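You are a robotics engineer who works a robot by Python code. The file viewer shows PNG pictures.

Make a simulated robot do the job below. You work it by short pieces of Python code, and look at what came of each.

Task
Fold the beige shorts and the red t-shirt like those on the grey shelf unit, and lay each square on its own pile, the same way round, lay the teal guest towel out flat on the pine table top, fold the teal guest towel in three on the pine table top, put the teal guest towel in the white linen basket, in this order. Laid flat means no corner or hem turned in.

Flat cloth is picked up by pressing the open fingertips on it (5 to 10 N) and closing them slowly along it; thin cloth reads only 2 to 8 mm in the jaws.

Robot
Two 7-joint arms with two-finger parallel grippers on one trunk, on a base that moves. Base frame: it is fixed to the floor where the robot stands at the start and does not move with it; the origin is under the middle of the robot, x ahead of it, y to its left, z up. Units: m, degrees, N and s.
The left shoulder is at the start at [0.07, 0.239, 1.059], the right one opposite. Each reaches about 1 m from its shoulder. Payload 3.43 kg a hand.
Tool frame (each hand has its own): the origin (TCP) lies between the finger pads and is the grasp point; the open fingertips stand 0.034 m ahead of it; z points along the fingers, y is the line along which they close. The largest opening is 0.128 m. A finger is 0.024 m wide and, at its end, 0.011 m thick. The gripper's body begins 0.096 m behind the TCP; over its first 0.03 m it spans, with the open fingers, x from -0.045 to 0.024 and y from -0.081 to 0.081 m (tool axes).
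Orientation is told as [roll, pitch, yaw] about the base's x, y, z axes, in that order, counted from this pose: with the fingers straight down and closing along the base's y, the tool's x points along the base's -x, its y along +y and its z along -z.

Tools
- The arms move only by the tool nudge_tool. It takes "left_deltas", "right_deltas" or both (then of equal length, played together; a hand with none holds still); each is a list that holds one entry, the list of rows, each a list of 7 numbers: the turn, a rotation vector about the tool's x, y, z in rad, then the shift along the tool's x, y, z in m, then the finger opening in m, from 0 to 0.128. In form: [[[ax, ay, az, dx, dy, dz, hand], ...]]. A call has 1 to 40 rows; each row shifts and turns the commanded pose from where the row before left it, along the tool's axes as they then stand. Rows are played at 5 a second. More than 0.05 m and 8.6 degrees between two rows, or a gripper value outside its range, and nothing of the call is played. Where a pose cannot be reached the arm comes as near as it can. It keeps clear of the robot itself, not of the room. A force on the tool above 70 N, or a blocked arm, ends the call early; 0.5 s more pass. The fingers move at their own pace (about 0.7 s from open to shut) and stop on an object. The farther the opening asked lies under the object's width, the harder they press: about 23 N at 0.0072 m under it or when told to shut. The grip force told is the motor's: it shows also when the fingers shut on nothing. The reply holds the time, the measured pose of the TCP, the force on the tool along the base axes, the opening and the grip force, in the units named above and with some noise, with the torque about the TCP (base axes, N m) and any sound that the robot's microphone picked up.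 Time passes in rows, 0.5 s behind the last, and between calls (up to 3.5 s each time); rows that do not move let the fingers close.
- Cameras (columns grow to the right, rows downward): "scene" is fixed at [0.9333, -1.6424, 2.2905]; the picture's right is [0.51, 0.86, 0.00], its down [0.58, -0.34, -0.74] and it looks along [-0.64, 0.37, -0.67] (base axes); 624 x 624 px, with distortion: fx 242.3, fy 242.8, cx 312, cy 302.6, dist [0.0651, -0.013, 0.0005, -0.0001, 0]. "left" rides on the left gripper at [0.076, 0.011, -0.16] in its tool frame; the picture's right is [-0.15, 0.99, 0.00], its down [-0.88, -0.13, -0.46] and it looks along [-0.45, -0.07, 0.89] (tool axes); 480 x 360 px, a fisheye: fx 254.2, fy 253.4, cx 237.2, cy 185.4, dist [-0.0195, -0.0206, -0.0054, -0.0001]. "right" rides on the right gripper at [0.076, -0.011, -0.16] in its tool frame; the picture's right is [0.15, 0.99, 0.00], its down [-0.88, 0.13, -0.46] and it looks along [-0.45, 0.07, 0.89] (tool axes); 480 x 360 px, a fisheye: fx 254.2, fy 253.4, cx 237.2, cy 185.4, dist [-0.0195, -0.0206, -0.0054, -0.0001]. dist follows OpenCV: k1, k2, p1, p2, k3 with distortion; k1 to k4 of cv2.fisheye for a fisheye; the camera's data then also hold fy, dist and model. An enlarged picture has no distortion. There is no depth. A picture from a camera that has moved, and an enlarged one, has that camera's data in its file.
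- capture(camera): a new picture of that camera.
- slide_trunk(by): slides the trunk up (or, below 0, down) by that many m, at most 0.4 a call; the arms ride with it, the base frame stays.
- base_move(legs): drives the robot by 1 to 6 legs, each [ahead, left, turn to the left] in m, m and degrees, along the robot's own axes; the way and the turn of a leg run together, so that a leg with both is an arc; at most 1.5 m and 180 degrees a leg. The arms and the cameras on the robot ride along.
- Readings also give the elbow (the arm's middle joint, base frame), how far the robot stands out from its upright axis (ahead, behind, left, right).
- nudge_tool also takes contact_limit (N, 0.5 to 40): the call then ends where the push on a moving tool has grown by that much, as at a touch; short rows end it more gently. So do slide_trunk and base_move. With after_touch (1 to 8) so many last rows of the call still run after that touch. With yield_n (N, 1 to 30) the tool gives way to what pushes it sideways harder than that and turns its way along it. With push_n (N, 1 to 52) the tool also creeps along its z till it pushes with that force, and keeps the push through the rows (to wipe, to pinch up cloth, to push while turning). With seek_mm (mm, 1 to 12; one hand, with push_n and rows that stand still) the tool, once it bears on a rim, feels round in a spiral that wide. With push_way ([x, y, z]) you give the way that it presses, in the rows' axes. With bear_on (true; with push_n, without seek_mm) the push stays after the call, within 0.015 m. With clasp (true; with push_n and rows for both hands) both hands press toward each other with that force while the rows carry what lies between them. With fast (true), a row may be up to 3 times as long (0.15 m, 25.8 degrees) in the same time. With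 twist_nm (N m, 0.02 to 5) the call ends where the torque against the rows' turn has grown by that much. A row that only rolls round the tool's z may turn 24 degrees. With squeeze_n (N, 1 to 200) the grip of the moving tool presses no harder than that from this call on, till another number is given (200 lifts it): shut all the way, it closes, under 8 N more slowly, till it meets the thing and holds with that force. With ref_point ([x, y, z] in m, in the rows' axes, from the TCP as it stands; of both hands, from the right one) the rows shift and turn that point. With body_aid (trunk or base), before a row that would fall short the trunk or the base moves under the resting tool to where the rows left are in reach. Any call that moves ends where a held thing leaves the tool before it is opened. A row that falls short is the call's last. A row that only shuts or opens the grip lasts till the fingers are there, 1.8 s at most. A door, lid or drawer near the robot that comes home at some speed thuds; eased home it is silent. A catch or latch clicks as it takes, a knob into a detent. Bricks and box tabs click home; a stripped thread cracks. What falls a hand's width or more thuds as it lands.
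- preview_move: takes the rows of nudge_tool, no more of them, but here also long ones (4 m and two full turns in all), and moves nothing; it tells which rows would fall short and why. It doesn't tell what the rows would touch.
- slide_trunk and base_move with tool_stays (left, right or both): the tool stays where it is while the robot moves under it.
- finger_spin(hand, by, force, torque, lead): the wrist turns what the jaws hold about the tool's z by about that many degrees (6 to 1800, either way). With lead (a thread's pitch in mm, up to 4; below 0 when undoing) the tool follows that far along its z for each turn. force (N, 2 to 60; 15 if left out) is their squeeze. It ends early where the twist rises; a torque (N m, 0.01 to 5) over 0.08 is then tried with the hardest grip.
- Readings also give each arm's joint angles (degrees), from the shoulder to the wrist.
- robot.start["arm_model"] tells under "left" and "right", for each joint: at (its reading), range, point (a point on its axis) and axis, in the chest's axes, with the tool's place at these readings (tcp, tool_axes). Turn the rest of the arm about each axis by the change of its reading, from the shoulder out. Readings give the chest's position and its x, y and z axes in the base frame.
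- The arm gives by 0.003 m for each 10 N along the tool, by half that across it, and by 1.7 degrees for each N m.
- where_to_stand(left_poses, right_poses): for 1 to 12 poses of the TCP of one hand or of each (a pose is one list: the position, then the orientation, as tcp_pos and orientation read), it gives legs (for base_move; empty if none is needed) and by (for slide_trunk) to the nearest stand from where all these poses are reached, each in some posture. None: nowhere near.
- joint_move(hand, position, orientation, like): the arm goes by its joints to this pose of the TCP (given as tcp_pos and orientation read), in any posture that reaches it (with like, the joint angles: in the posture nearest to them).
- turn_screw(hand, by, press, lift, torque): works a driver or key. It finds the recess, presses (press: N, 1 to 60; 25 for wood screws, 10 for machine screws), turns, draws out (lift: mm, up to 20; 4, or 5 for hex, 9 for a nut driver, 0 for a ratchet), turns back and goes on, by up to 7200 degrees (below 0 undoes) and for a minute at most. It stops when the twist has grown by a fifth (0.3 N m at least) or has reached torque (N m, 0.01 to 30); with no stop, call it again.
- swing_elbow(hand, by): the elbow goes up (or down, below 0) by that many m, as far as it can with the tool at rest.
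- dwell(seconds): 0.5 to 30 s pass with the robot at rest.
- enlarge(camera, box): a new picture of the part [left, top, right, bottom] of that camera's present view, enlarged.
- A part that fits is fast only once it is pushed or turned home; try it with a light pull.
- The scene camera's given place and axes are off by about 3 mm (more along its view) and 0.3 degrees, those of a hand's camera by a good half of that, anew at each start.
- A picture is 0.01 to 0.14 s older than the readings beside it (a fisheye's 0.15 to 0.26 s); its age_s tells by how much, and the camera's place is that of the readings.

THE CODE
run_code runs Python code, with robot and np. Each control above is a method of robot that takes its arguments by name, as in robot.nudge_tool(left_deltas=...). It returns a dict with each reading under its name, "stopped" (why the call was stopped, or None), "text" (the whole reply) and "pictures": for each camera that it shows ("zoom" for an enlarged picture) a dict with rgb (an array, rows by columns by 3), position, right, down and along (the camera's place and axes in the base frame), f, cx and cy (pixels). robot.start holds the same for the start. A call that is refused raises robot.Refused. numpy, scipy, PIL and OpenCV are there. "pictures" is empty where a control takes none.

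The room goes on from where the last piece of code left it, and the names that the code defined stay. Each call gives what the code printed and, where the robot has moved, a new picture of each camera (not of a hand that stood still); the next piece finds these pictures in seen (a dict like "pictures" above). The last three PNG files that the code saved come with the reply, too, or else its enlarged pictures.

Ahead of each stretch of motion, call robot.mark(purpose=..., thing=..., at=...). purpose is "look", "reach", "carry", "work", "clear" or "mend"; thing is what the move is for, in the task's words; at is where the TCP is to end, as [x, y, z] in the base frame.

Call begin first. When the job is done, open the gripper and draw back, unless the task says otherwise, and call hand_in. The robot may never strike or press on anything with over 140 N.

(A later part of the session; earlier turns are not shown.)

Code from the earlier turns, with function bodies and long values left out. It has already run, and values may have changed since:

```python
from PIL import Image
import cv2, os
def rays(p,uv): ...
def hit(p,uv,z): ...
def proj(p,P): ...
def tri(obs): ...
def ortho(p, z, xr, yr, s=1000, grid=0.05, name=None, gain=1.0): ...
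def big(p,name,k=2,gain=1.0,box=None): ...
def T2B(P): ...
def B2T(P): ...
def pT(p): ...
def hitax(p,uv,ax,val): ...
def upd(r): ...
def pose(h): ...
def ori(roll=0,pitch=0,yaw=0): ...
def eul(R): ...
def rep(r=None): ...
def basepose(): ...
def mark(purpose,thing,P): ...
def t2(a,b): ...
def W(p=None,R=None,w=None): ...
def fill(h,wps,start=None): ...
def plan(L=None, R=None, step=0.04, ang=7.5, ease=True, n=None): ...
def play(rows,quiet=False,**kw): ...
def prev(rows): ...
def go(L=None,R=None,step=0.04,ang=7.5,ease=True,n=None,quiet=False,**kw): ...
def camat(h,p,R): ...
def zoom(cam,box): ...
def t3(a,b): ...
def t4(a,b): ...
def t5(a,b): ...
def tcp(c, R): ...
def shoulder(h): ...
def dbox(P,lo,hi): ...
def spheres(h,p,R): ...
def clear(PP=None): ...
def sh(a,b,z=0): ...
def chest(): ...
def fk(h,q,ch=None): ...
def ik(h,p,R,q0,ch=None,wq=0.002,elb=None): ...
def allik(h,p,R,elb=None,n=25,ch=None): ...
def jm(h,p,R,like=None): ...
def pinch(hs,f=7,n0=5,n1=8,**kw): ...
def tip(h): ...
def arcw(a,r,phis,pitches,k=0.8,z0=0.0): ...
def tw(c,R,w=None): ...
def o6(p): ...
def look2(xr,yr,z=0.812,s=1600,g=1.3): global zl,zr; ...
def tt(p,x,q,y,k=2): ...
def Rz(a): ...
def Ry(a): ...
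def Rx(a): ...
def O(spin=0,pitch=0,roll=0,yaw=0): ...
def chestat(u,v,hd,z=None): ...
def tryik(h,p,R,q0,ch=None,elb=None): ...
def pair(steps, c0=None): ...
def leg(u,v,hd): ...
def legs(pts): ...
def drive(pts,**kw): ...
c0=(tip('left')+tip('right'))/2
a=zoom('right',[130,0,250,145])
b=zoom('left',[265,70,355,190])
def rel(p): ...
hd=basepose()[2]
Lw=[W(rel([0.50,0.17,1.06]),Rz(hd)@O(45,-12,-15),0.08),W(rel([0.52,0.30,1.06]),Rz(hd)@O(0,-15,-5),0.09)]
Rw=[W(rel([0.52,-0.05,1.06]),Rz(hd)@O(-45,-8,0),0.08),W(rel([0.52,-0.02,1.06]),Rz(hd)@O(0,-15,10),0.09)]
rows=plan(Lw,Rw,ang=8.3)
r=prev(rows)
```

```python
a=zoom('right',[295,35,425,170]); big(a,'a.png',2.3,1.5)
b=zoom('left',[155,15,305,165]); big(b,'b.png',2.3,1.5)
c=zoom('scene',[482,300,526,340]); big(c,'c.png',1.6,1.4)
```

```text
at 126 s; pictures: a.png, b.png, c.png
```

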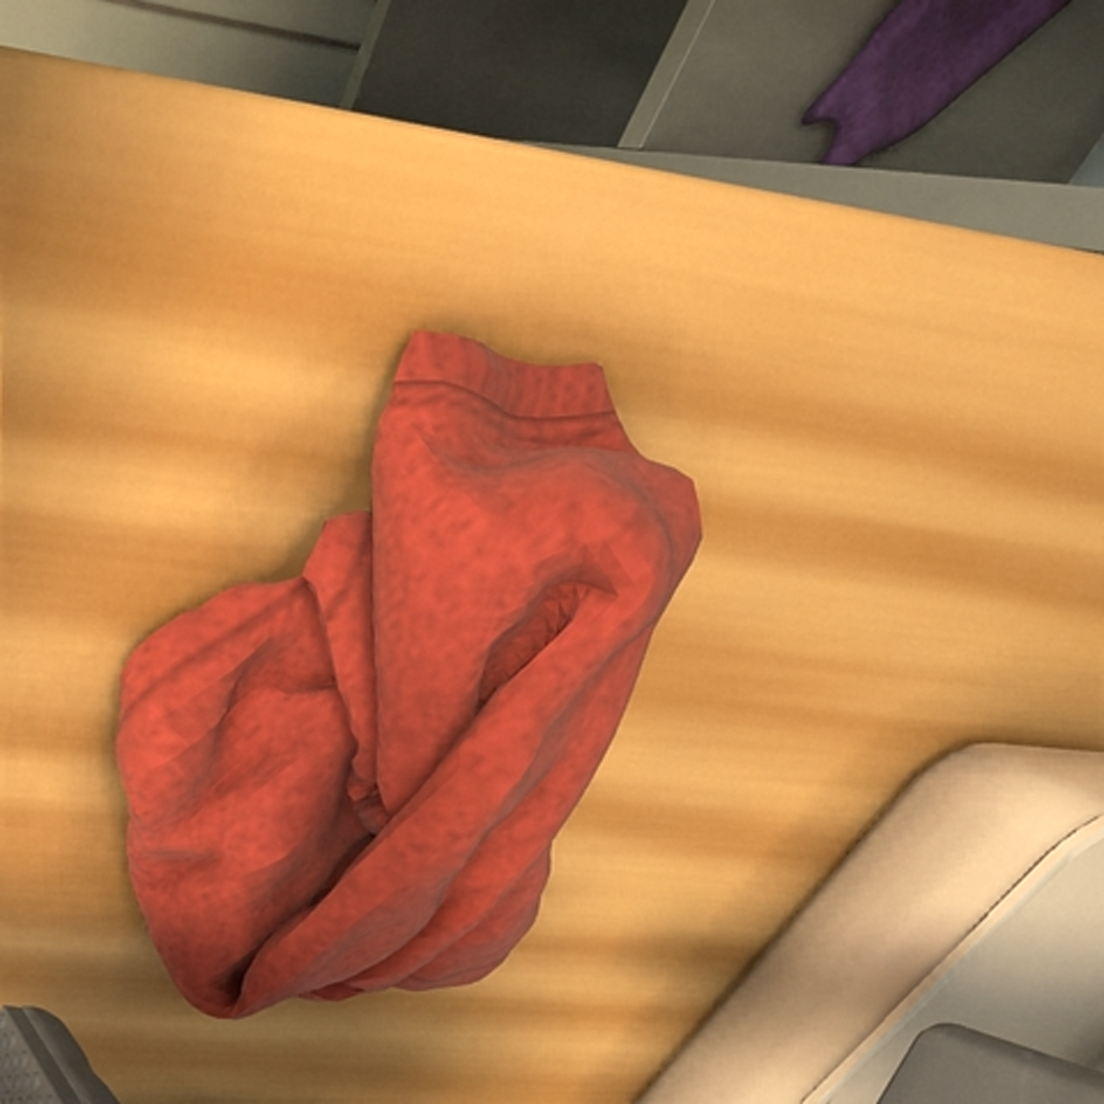

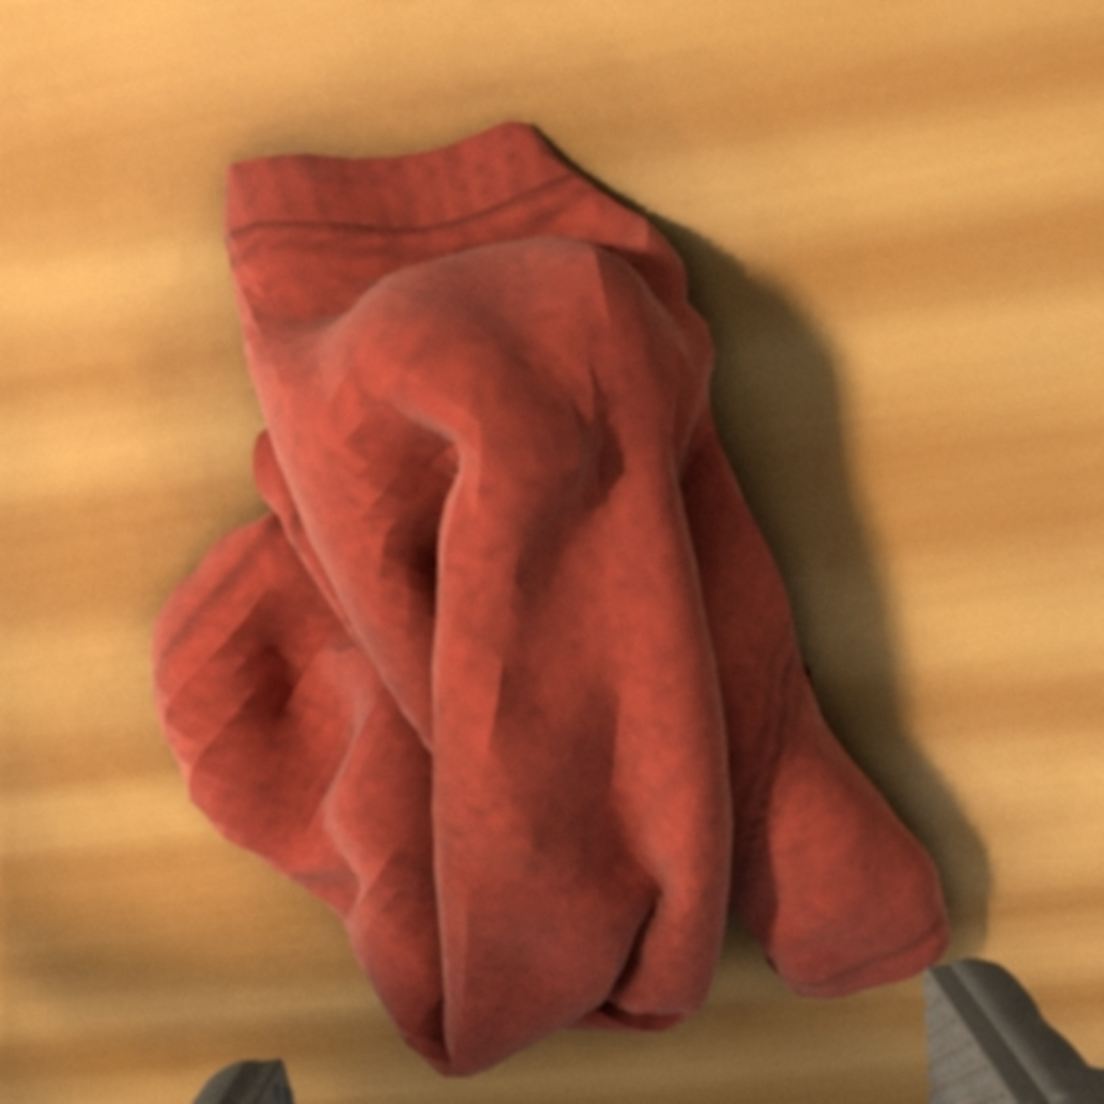

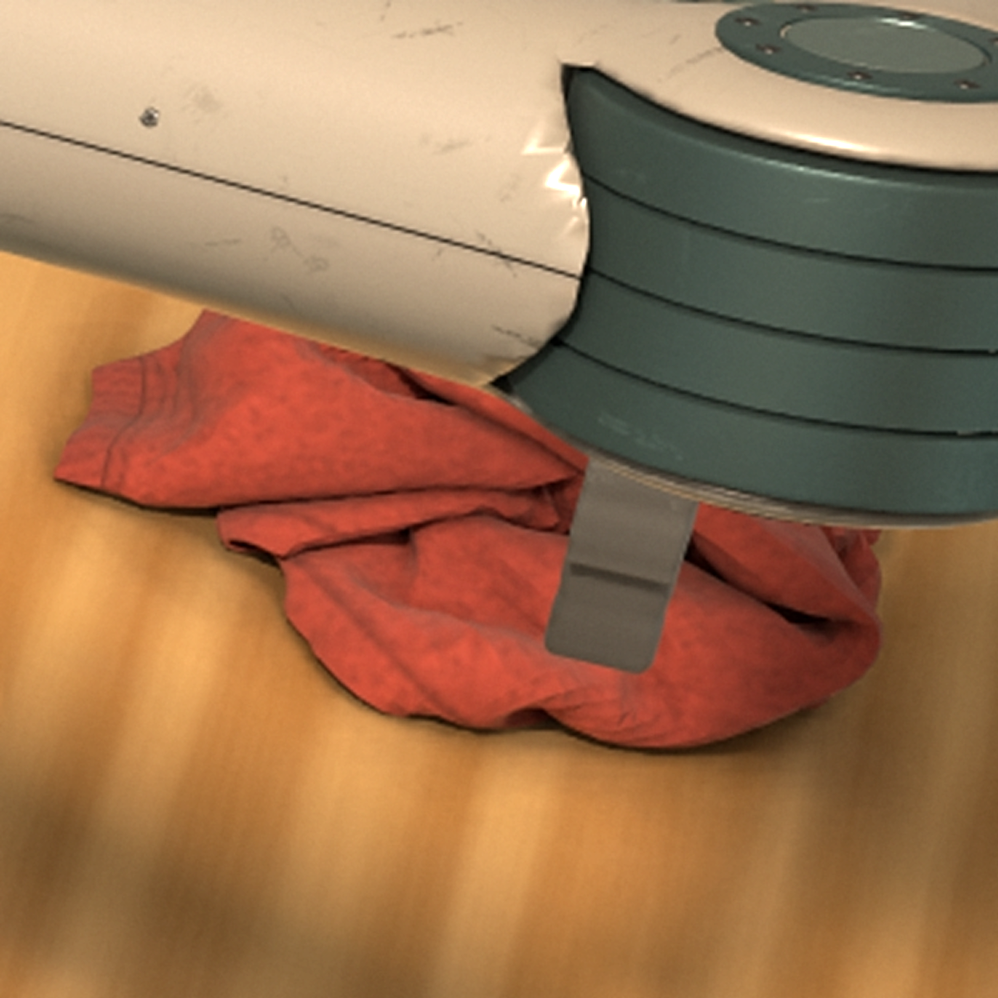

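```python
for n,x,y in (('band -v',(418,331),(231,165)),('band +v',(600,364),(528,124)),('seam -v',(394,382),(228,236)),('seam +v',(615,412),(570,175)),('shoulder',(692,480),(650,220)),('hem bit',(327,520),(265,432)),('far tip',(232,1017),(452,1075)),('dent',(612,593),(462,450))):
    print(n,tt(a,x,b,y,2.3))
```

```text
band -v (array([0.5112, 0.1264, 0.8042]), [0.0005, 0.0005])
band +v (array([0.5135, 0.1938, 0.8025]), [0.0009, 0.0009])
seam -v (array([0.5236, 0.1227, 0.8087]), [0.0002, 0.0002])
seam +v (array([0.5237, 0.202 , 0.8093]), [0.0003, 0.0003])
shoulder (array([0.5335, 0.2193, 0.8336]), [0.0017, 0.0017])
hem bit (array([0.5627, 0.1191, 0.8103]), [0.0009, 0.0009])
far tip (array([0.726 , 0.1356, 0.8592]), [0.0003, 0.0003])
dent (array([0.5601, 0.1773, 0.8719]), [0.0003, 0.0003])
at 126 s; pictures: none, as the robot has not moved
```

```python
ZT=0.801
RLp=O(0,-14,0,0); cl=np.array([0.520,0.160,0.811])
rows=plan([tw([0.525,0.17,0.90],RLp,0.05),tw(cl+[-0.004,0,0.03],RLp,0.046),tw(cl,RLp,0.046)],step=0.035); clear(); r=prev(rows)
if 'short' not in r['text']:
    mark('reach','red t-shirt',tcp(cl,RLp))
    play(rows,quiet=True)
    pinch(['left'],f=7,n0=4,n1=7); print(tip('left'))
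```

```text
clear left wallshelf 0.130 back 0.420 side 0.414 table 0.120  wrist dist 0.33..0.40
8 rows: every row is in reach
  >> left joints allow a turn about the tool's z of: [100.0, -290.0]
  >> left joints allow a turn about the tool's z of: [100.0, -300.0]
t 132.0 stopped: None
  left P [0.523  0.1596 0.8387] rpy [ -0.3 -14.    0. ] F [ 0.8 -0.4  6.1] w 0.003 gf 21.0 elb [0.43 0.48 1.17] q [80.9, 53.3, -112.0, 137.3, -130.6, 74.9, -87.1]
  right P [ 0.598  -0.1073  1.0602] rpy [ 10.3 -14.6  -3.7] F [ 0.4 -0.1  0.1] w 0.0903 gf 0.1 elb [ 0.52 -0.47  1.38] q [112.9, 24.3, -106.8, 123.2, -93.1, 65.4, -78.3]
[0.5196 0.1594 0.8028]
at 132 s; pictures: scene, left
```

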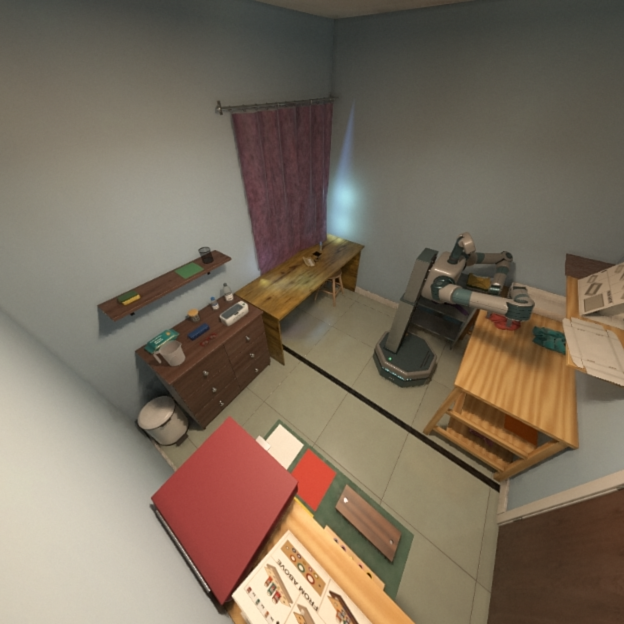

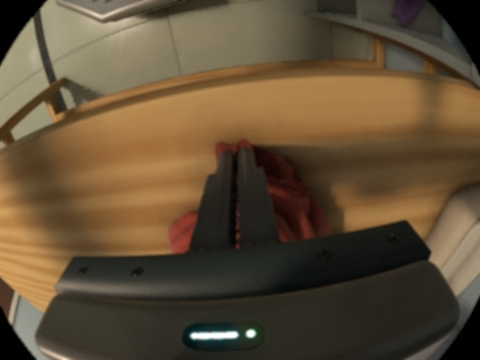

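```python
mark('work','red t-shirt',[0.58,0.03,1.37])
r=upd(robot.slide_trunk(by=0.2)); rep(r)
RLh=O(0,-40,0,0)
RRv=O(0,0,65,-20)
Lw=[tw([0.56,0.12,1.17],O(0,-26,0,0)),tw([0.60,0.03,1.33],RLh)]
Rw=[W([0.56,-0.22,1.20],O(0,-8,35,-10),0.11),W([0.50,-0.28,1.10],RRv,0.128)]
rows=plan(Lw,Rw,step=0.035); clear(); r=prev(rows)
if 'short' not in r['text']:
    play(rows); 
    zs=zoom('scene',[470,240,580,350]); big(zs,'zs.png',1.6,1.3)
```

```text
t 134.9 stopped: None
  left P [0.5229 0.1605 1.0351] rpy [ -0.2 -13.9  -0.1] F [ 0.5 -0.4 -1.5] w 0.003 gf 20.4 elb [0.43 0.48 1.37] q [80.7, 53.3, -112.2, 137.2, -130.8, 74.8, -87.1]
  right P [ 0.5984 -0.1072  1.2588] rpy [ 10.3 -14.5  -3.7] F [ 0.4  0.5 -0.3] w 0.0903 gf 0.0 elb [ 0.52 -0.47  1.58] q [113.0, 24.3, -106.8, 123.3, -93.0, 65.4, -78.3]
 clear left wallshelf 0.154 back 0.456 side 0.474 table 0.308  wrist dist 0.30..0.35
 clear right wallshelf 0.143 back 0.424 side 0.762 table 0.258  wrist dist 0.35..0.43
12 rows: left hand would fall short: row 5, 6 (row 5: joint 4 at its end (1 is at the shoulder); short by 0.022 m and 2.0 degrees; another posture of the arm reaches the last pose; with body_aid the robot looks for a place from which the rows are in reach)
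at 135 s; pictures: scene, right, left
```

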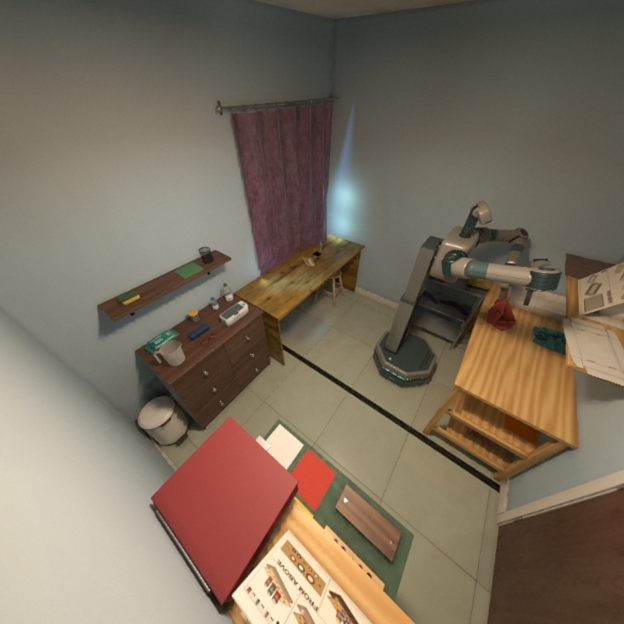

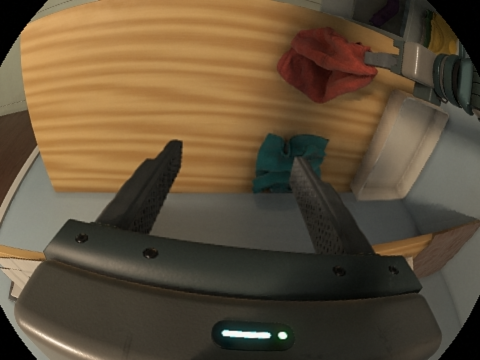

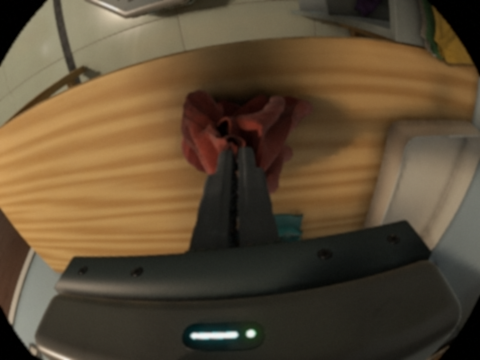

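```python
RLh=O(0,-30,0,0)
Lw=[tw([0.59,0.12,1.15],O(0,-18,0,0)),tw([0.62,0.04,1.32],RLh)]
Rw=[W([0.56,-0.22,1.20],O(0,-8,35,-10),0.11),W([0.50,-0.28,1.10],RRv,0.128)]
rows=plan(Lw,Rw,step=0.035); clear(); r=prev(rows)
if 'short' not in r['text']:
    play(rows); 
    zs=zoom('scene',[470,240,580,350]); big(zs,'zs.png',1.6,1.3)
```

```text
clear left wallshelf 0.125 back 0.439 side 0.474 table 0.308  wrist dist 0.35..0.39
 clear right wallshelf 0.143 back 0.424 side 0.762 table 0.258  wrist dist 0.35..0.43
12 rows: every row is in reach
  >> left joints allow a turn about the tool's z of: [90.0, -260.0] | right joints allow a turn about the tool's z of: [360.0, -20.0]
t 139.9 stopped: None
  left P [0.6133 0.0387 1.357 ] rpy [  0.2 -30.2   0.2] F [ 0.6 -0.6 -2. ] w 0.003 gf 20.8 elb [0.49 0.38 1.57] q [112.8, 35.5, -91.3, 131.2, -98.3, 90.2, -83.6]
  right P [ 0.5005 -0.2807  1.1007] rpy [ 65.    0.2 -20. ] F [ 0.3 -0.1  2.5] w 0.1263 gf 0.0 elb [ 0.25 -0.73  1.35] q [53.6, 76.4, -92.7, 130.0, -50.7, 9.5, -166.2]
at 140 s; pictures: scene, right, left, zs.png
```

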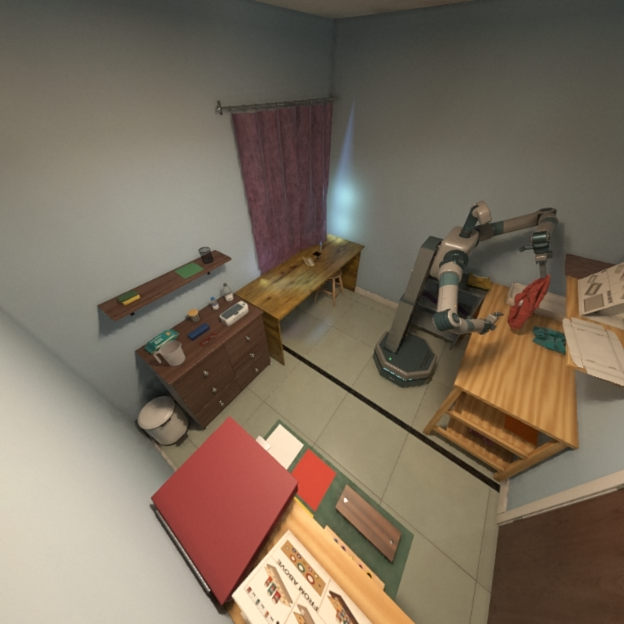

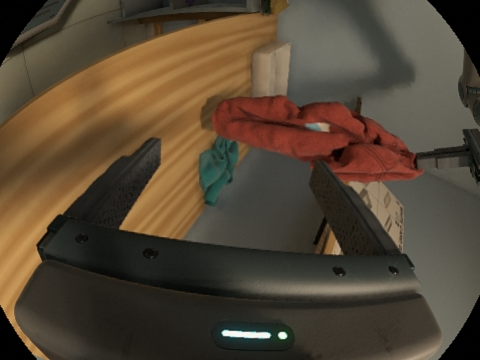

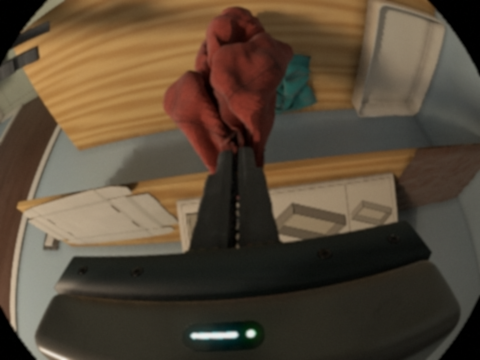

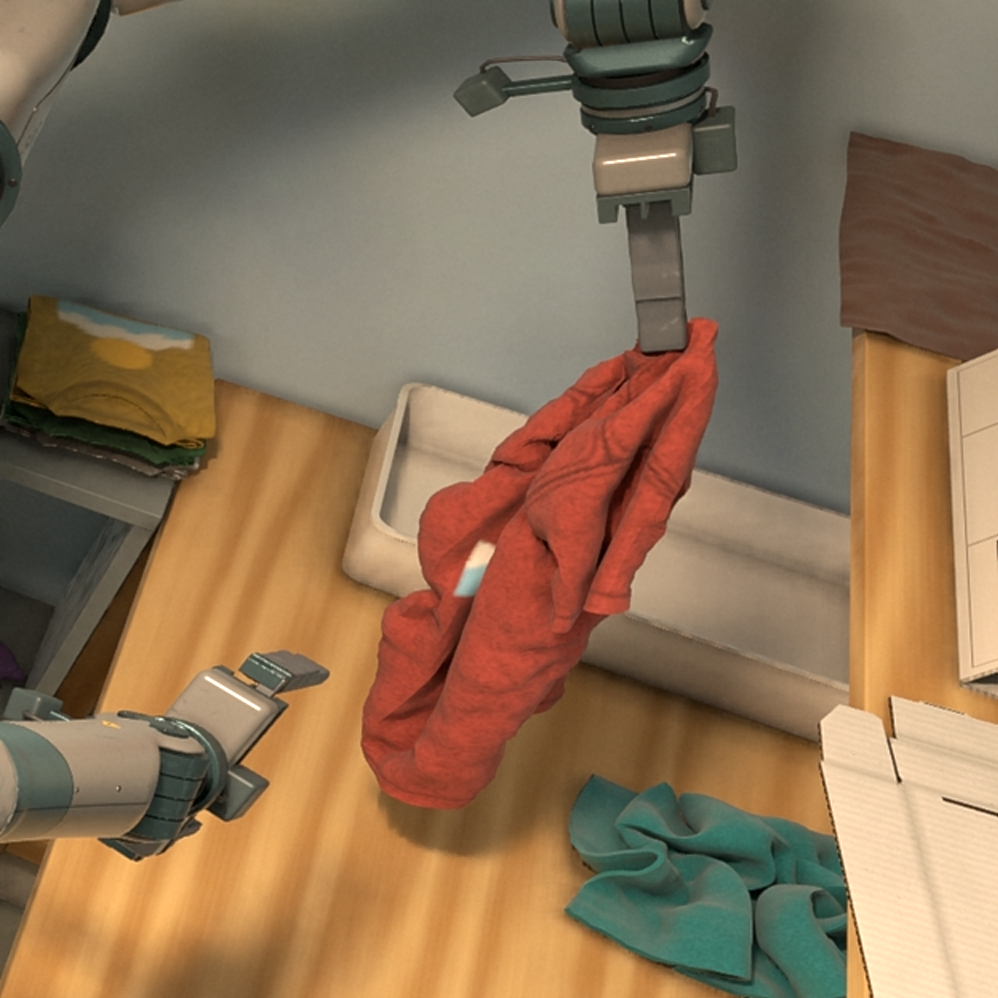

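```python
def bigr(p,name,k=2,gain=1.0,rot=1):
    im=cv2.resize(p['rgb'],None,fx=k,fy=k,interpolation=cv2.INTER_CUBIC)
    Image.fromarray(np.clip(np.rot90(im,rot).astype(float)*gain,0,255).astype(np.uint8)).save(name)
def unrot(xy,k=2,n=480):  # pixel in the picture turned left by 90 degrees -> pixel in the original
    x,y=np.array(xy,float)/k; return (n-1-y,x)
a=zoom('right',[305,80,435,210]); bigr(a,'a.png',2.3,1.6)
a2=zoom('right',[205,60,345,200]); bigr(a2,'a2.png',2.0,1.6)
c=zoom('scene',[512,270,562,320]); big(c,'c.png',1.7,1.4)
```

```text
at 141 s; pictures: a.png, a2.png, c.png
```

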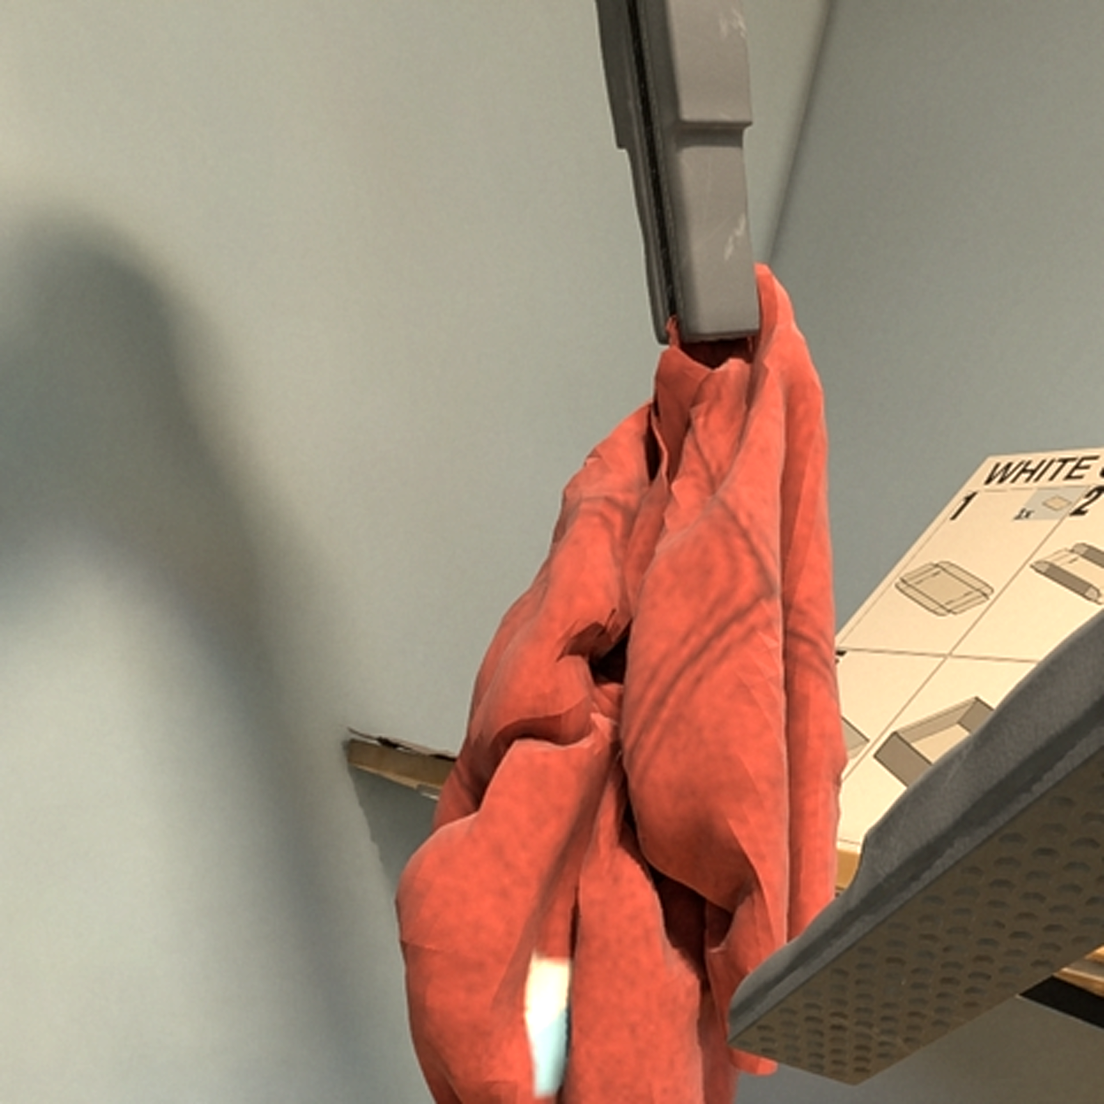

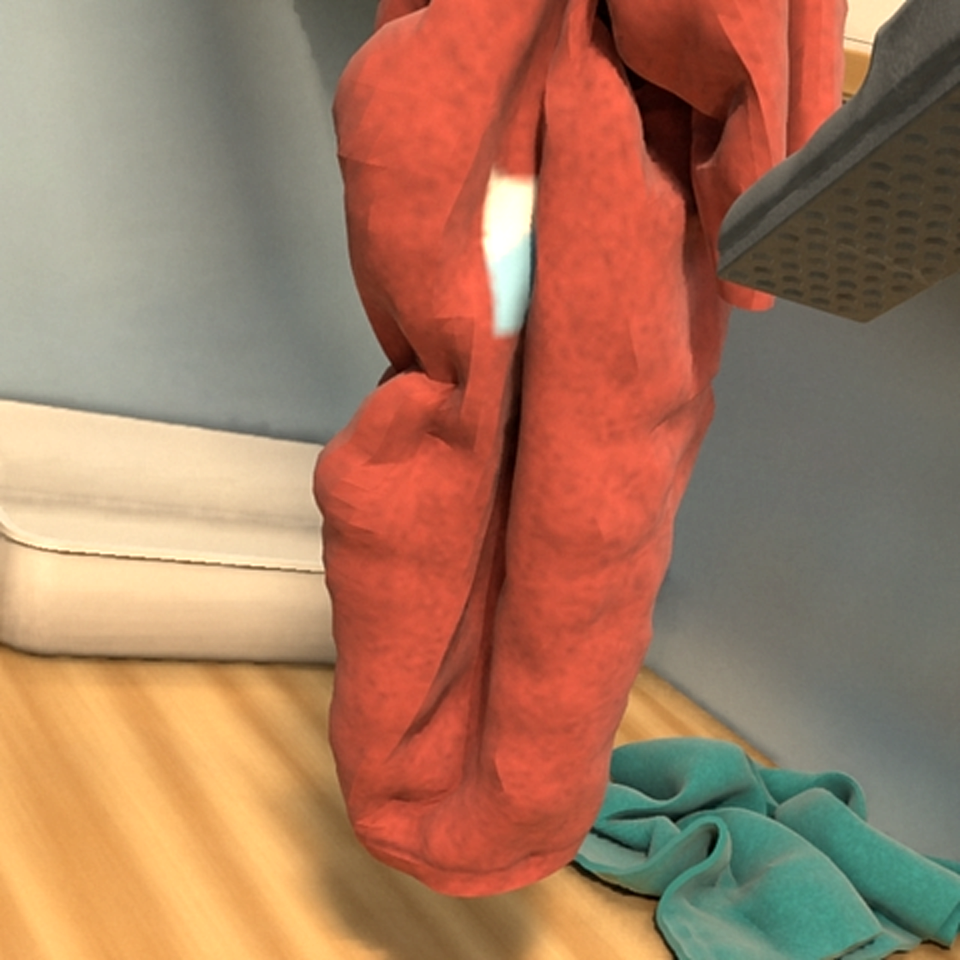

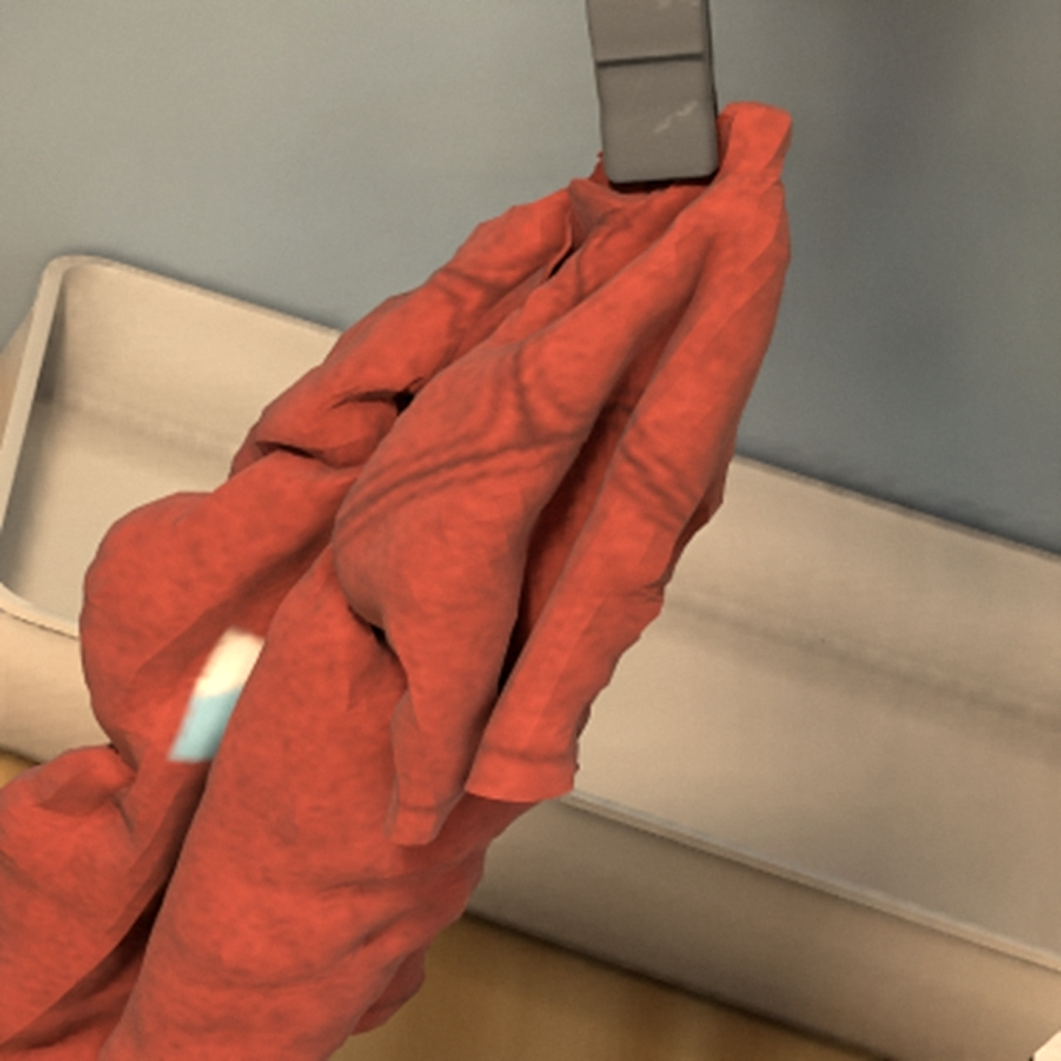

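```python
b=zoom('left',[145,0,315,175]); big(b,'b.png',2.3,1.6)
```

```text
at 141 s; pictures: b.png
```

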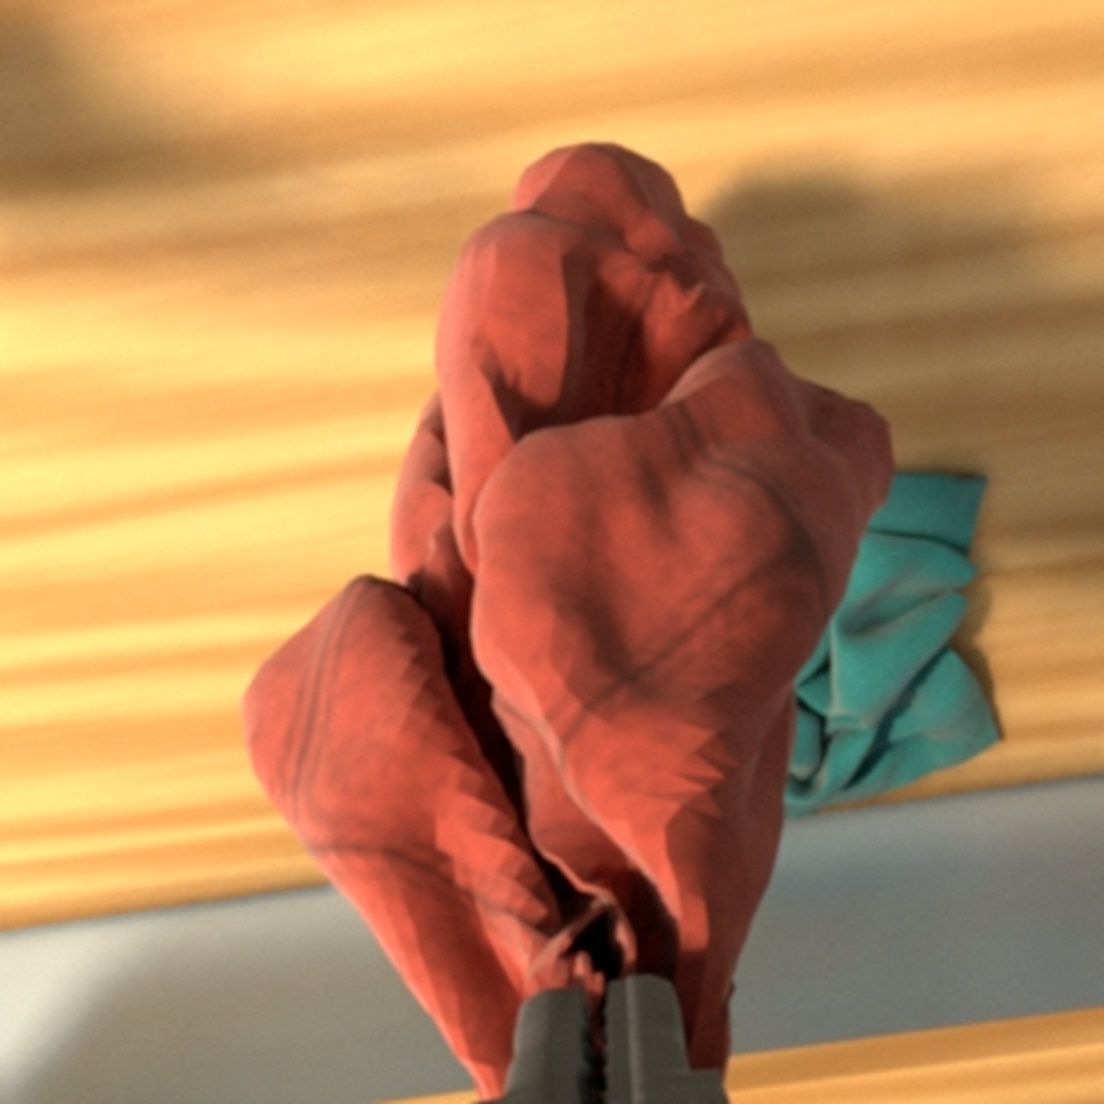

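```python
t0=tip('left')
Lw=[tw([0.61,0.03,1.33],O(60,-30)),tw([0.60,0.02,1.335],O(120,-30)),tw([0.59,0.01,1.34],O(180,-30))]
for sp in (-90,90):
    RRg=O(sp,0,65,-10)
    print(sp,RRg.round(2).T)
    allik('right',np.array([0.53,-0.22,1.25]),RRg,elb=1.3,n=15)
```

```text
-90 [[ 0.07  0.42  0.91]
 [ 0.98 -0.17  0.  ]
 [ 0.16  0.89 -0.42]]
   [ 46.  66. -51. 134. -76.  40. -31.] [ 0.3 -0.7  1.3]
   [ 46.  66. -51. 134. 104. -40. 149.] [ 0.3 -0.7  1.3]
   [-66. 116.  45. 134. 161. -12.  94.] [ 0.34 -0.7   1.49]
   [-66. 116.  45. 134. -19.  12. -86.] [ 0.34 -0.7   1.49]
90 [[-0.07 -0.42 -0.91]
 [-0.98  0.17  0.  ]
 [ 0.16  0.89 -0.42]]
   [ 46.  66. -51. 134. -76.  40. 149.] [ 0.3 -0.7  1.3]
   [ 46.  66. -51. 134. 104. -40. -31.] [ 0.3 -0.7  1.3]
at 141 s; pictures: none, as the robot has not moved
```

```python
RRg=O(-90,0,62,-10)
Rw=[W([0.51,-0.27,1.13],O(-30,0,60,-15)),W([0.52,-0.25,1.17],O(-60,0,60,-12)),W([0.53,-0.22,1.21],RRg,0.10)]
rows=plan(Lw,Rw,ang=8.3); clear(); r=prev(rows)
if 'short' not in r['text']:
    mark('work','red t-shirt',Lw[-1][0])
    play(rows)
    c=zoom('scene',[490,255,570,335]); big(c,'c.png',1.7,1.4)
    a=zoom('right',[130,0,350,200]); bigr(a,'a.png',2.3,1.6,rot=0)
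    b=zoom('left',[140,40,330,230]); big(b,'b.png',2.2,1.6)
```

```text
clear left wallshelf 0.135 back 0.434 side 0.595 table 0.596  wrist dist 0.37..0.39
 clear right wallshelf 0.164 back 0.454 side 1.005 table 0.258  wrist dist 0.38..0.39
23 rows: every row is in reach
  >> left joints allow a turn about the tool's z of: [270.0, -70.0] | right joints allow a turn about the tool's z of: [300.0, -130.0]
t 147.0 stopped: None
  left P [0.5834 0.0096 1.3752] rpy [ -0.4  30.  179.5] F [ 1.1 -0.3 -2.6] w 0.003 gf 21.2 elb [0.51 0.34 1.56] q [109.5, 30.5, -82.0, 132.7, -95.1, 98.4, 101.3]
  right P [ 0.5289 -0.2197  1.2105] rpy [  0.5  62.3 -99.3] F [-0.5 -0.3  2.6] w 0.0993 gf 0.1 elb [ 0.34 -0.7   1.45] q [102.7, 65.3, -126.3, 133.3, -46.4, 12.3, -62.6]
at 147 s; pictures: scene, right, left, c.png, a.png, b.png
```

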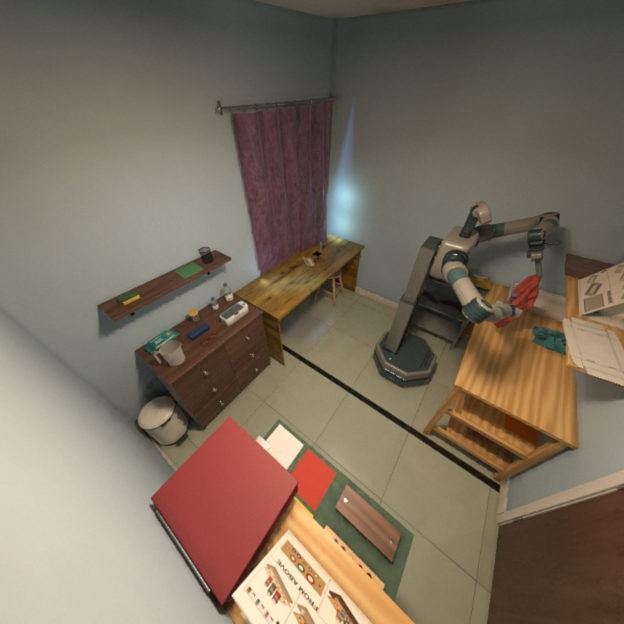

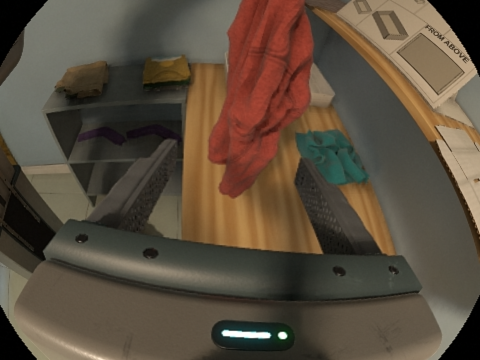

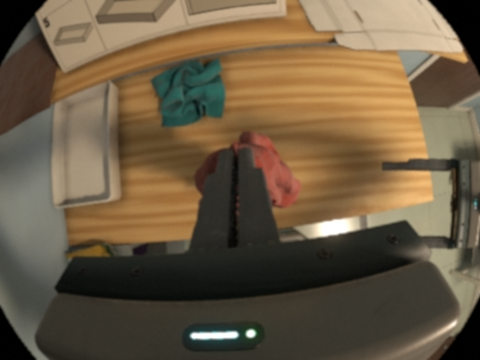

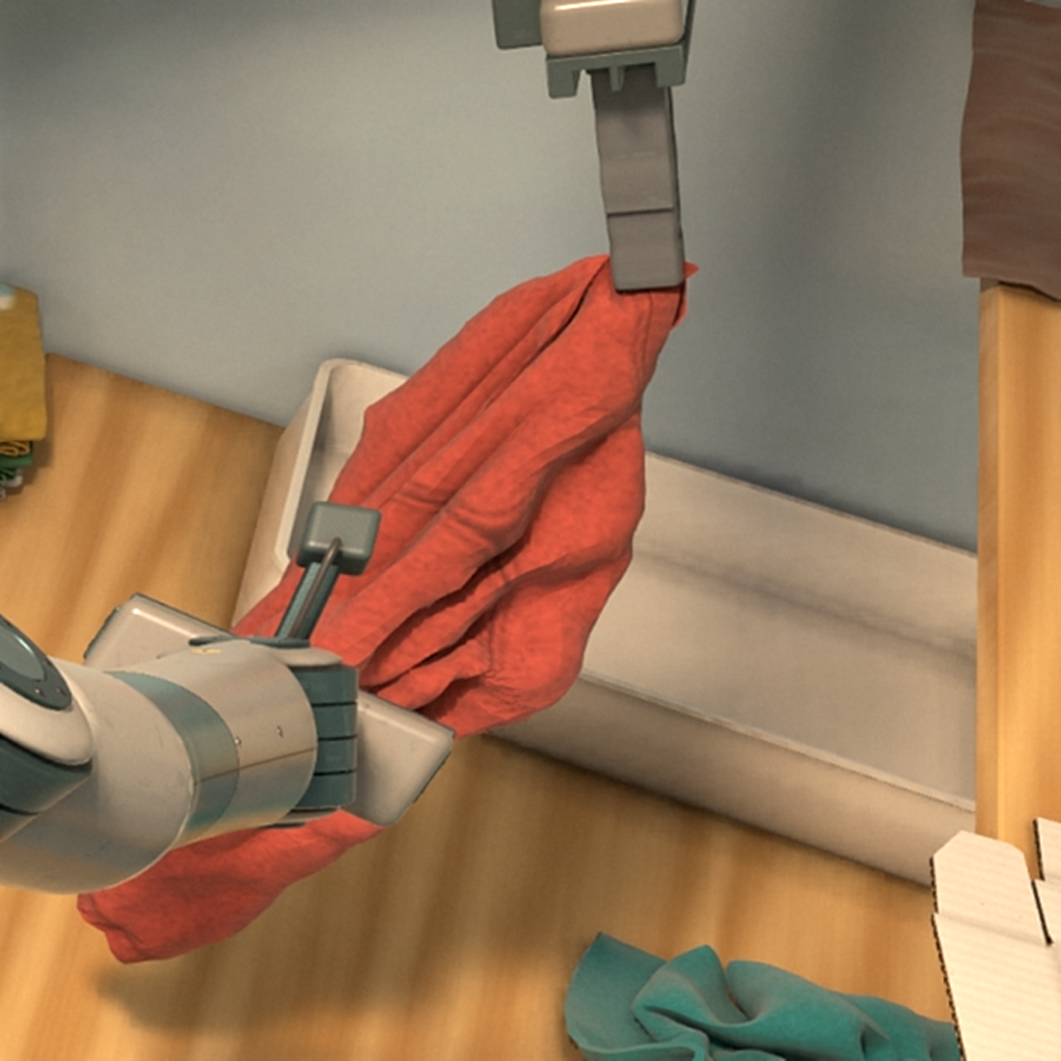

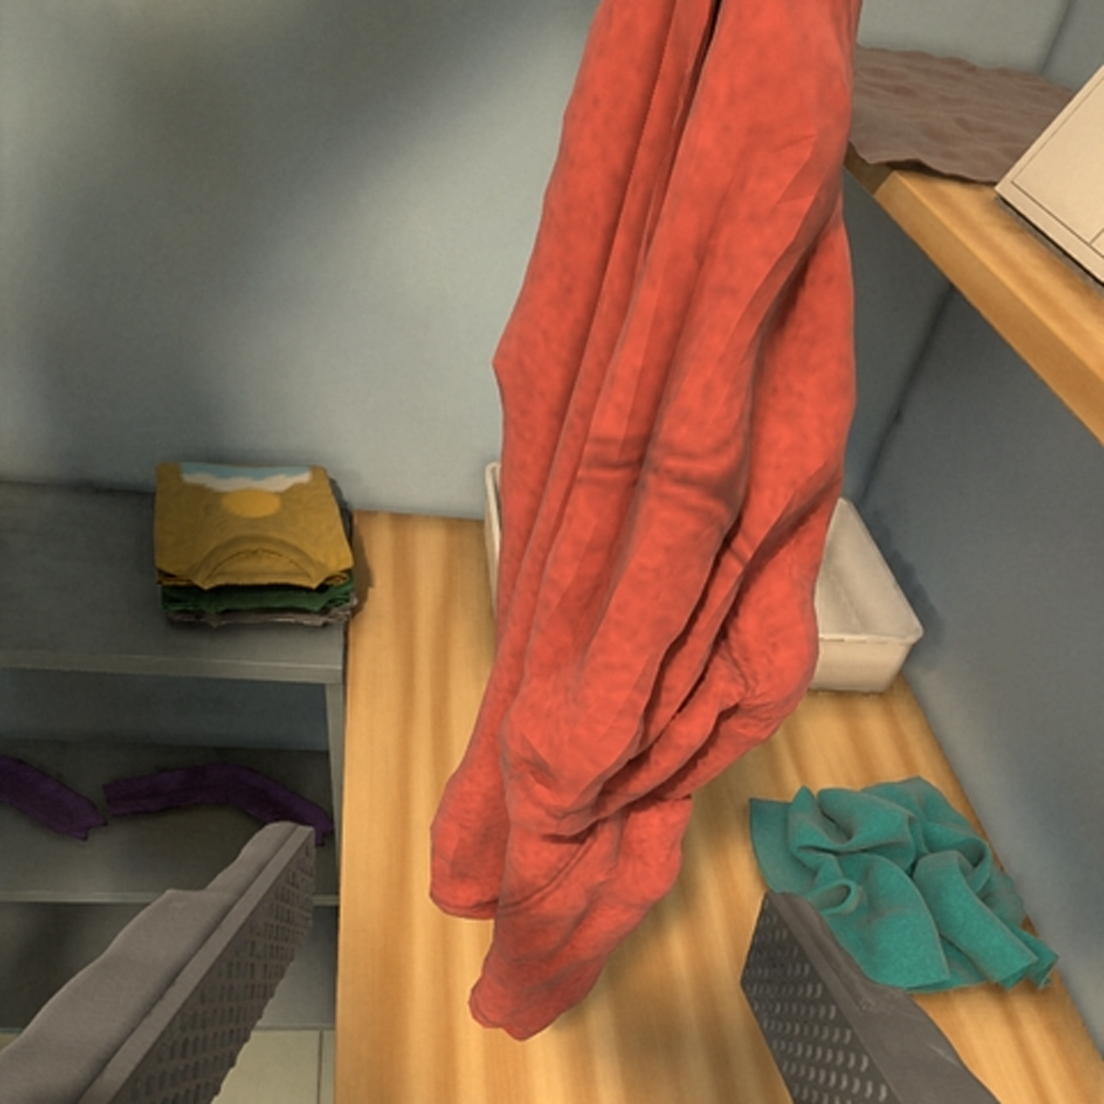

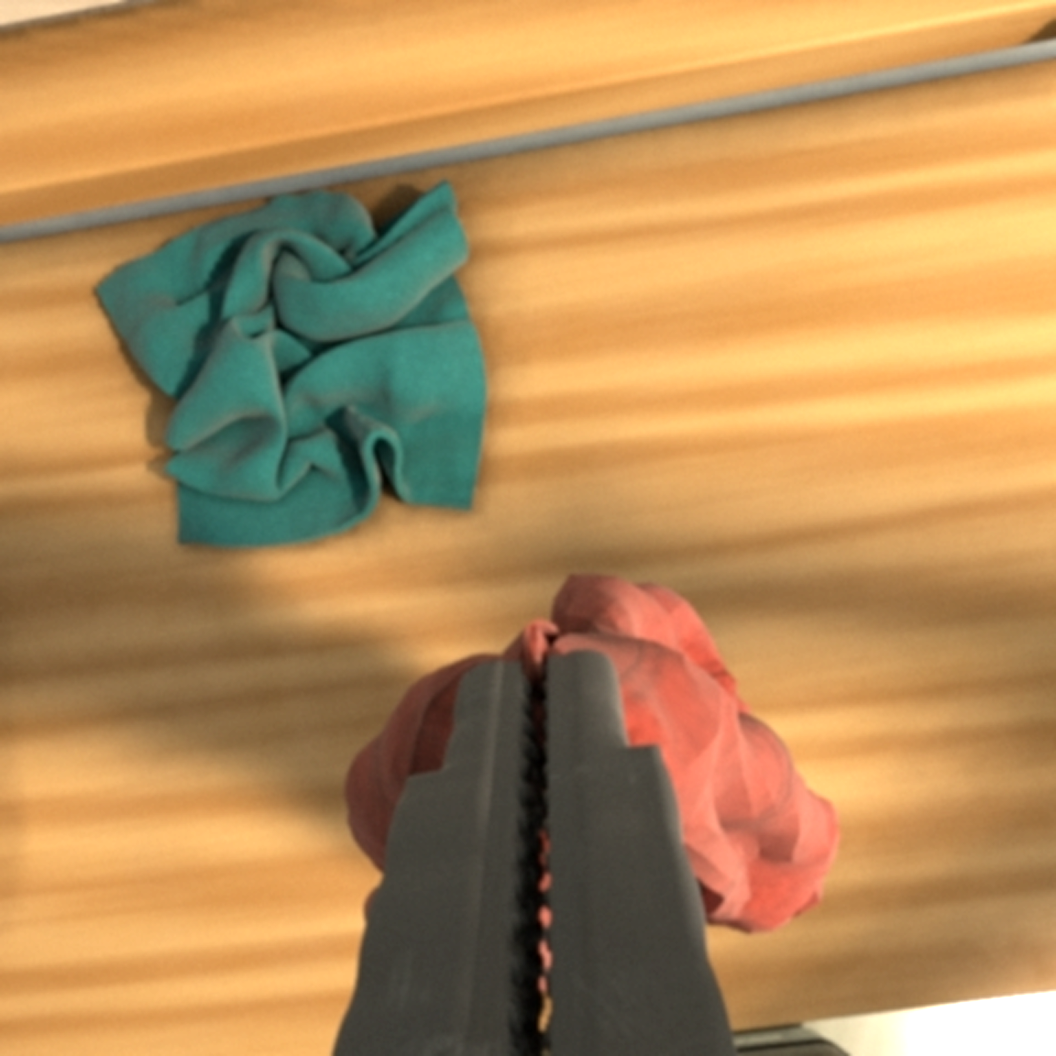

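```python
def t2k(p,x,kp,q,y,kq):
    X,e=tri([(p,np.array(x)/kp),(q,np.array(y)/kq)]); return X.round(3),e
for n,x,y in (('arm seam mid',(500,518),(700,490)),('arm seam left',(420,490),(610,465)),('seam 2',(495,572),(735,548)),('pucker',(487,672),(745,700)),('left bump',(367,410),(495,365)),('bottom',(125,962),(520,1040)),('ridge top',(640,410),(835,195))):
    print(n,t2k(c,x,1.7,a,y,2.3))
print(tip('left'))
d=zoom('right',[45,50,120,110]); big(d,'d.png',2,1.8)
e=zoom('right',[205,25,315,165]); big(e,'e.png',2.3,1.5)
```

```text
arm seam mid (array([ 0.595, -0.034,  1.223]), [0.0084, 0.0084])
arm seam left (array([ 0.566, -0.019,  1.219]), [0.0084, 0.0084])
seam 2 (array([ 0.591, -0.097,  1.236]), [0.0039, 0.0039])
pucker (array([ 0.611, -0.098,  1.186]), [0.0012, 0.0012])
left bump (array([0.543, 0.097, 1.194]), [0.004, 0.004])
bottom (array([ 0.575, -0.051,  0.909]), [0.0043, 0.0043])
ridge top (array([0.622, 0.   , 1.286]), [0.0062, 0.0062])
[0.59   0.0098 1.3398]
at 147 s; pictures: d.png, e.png
```

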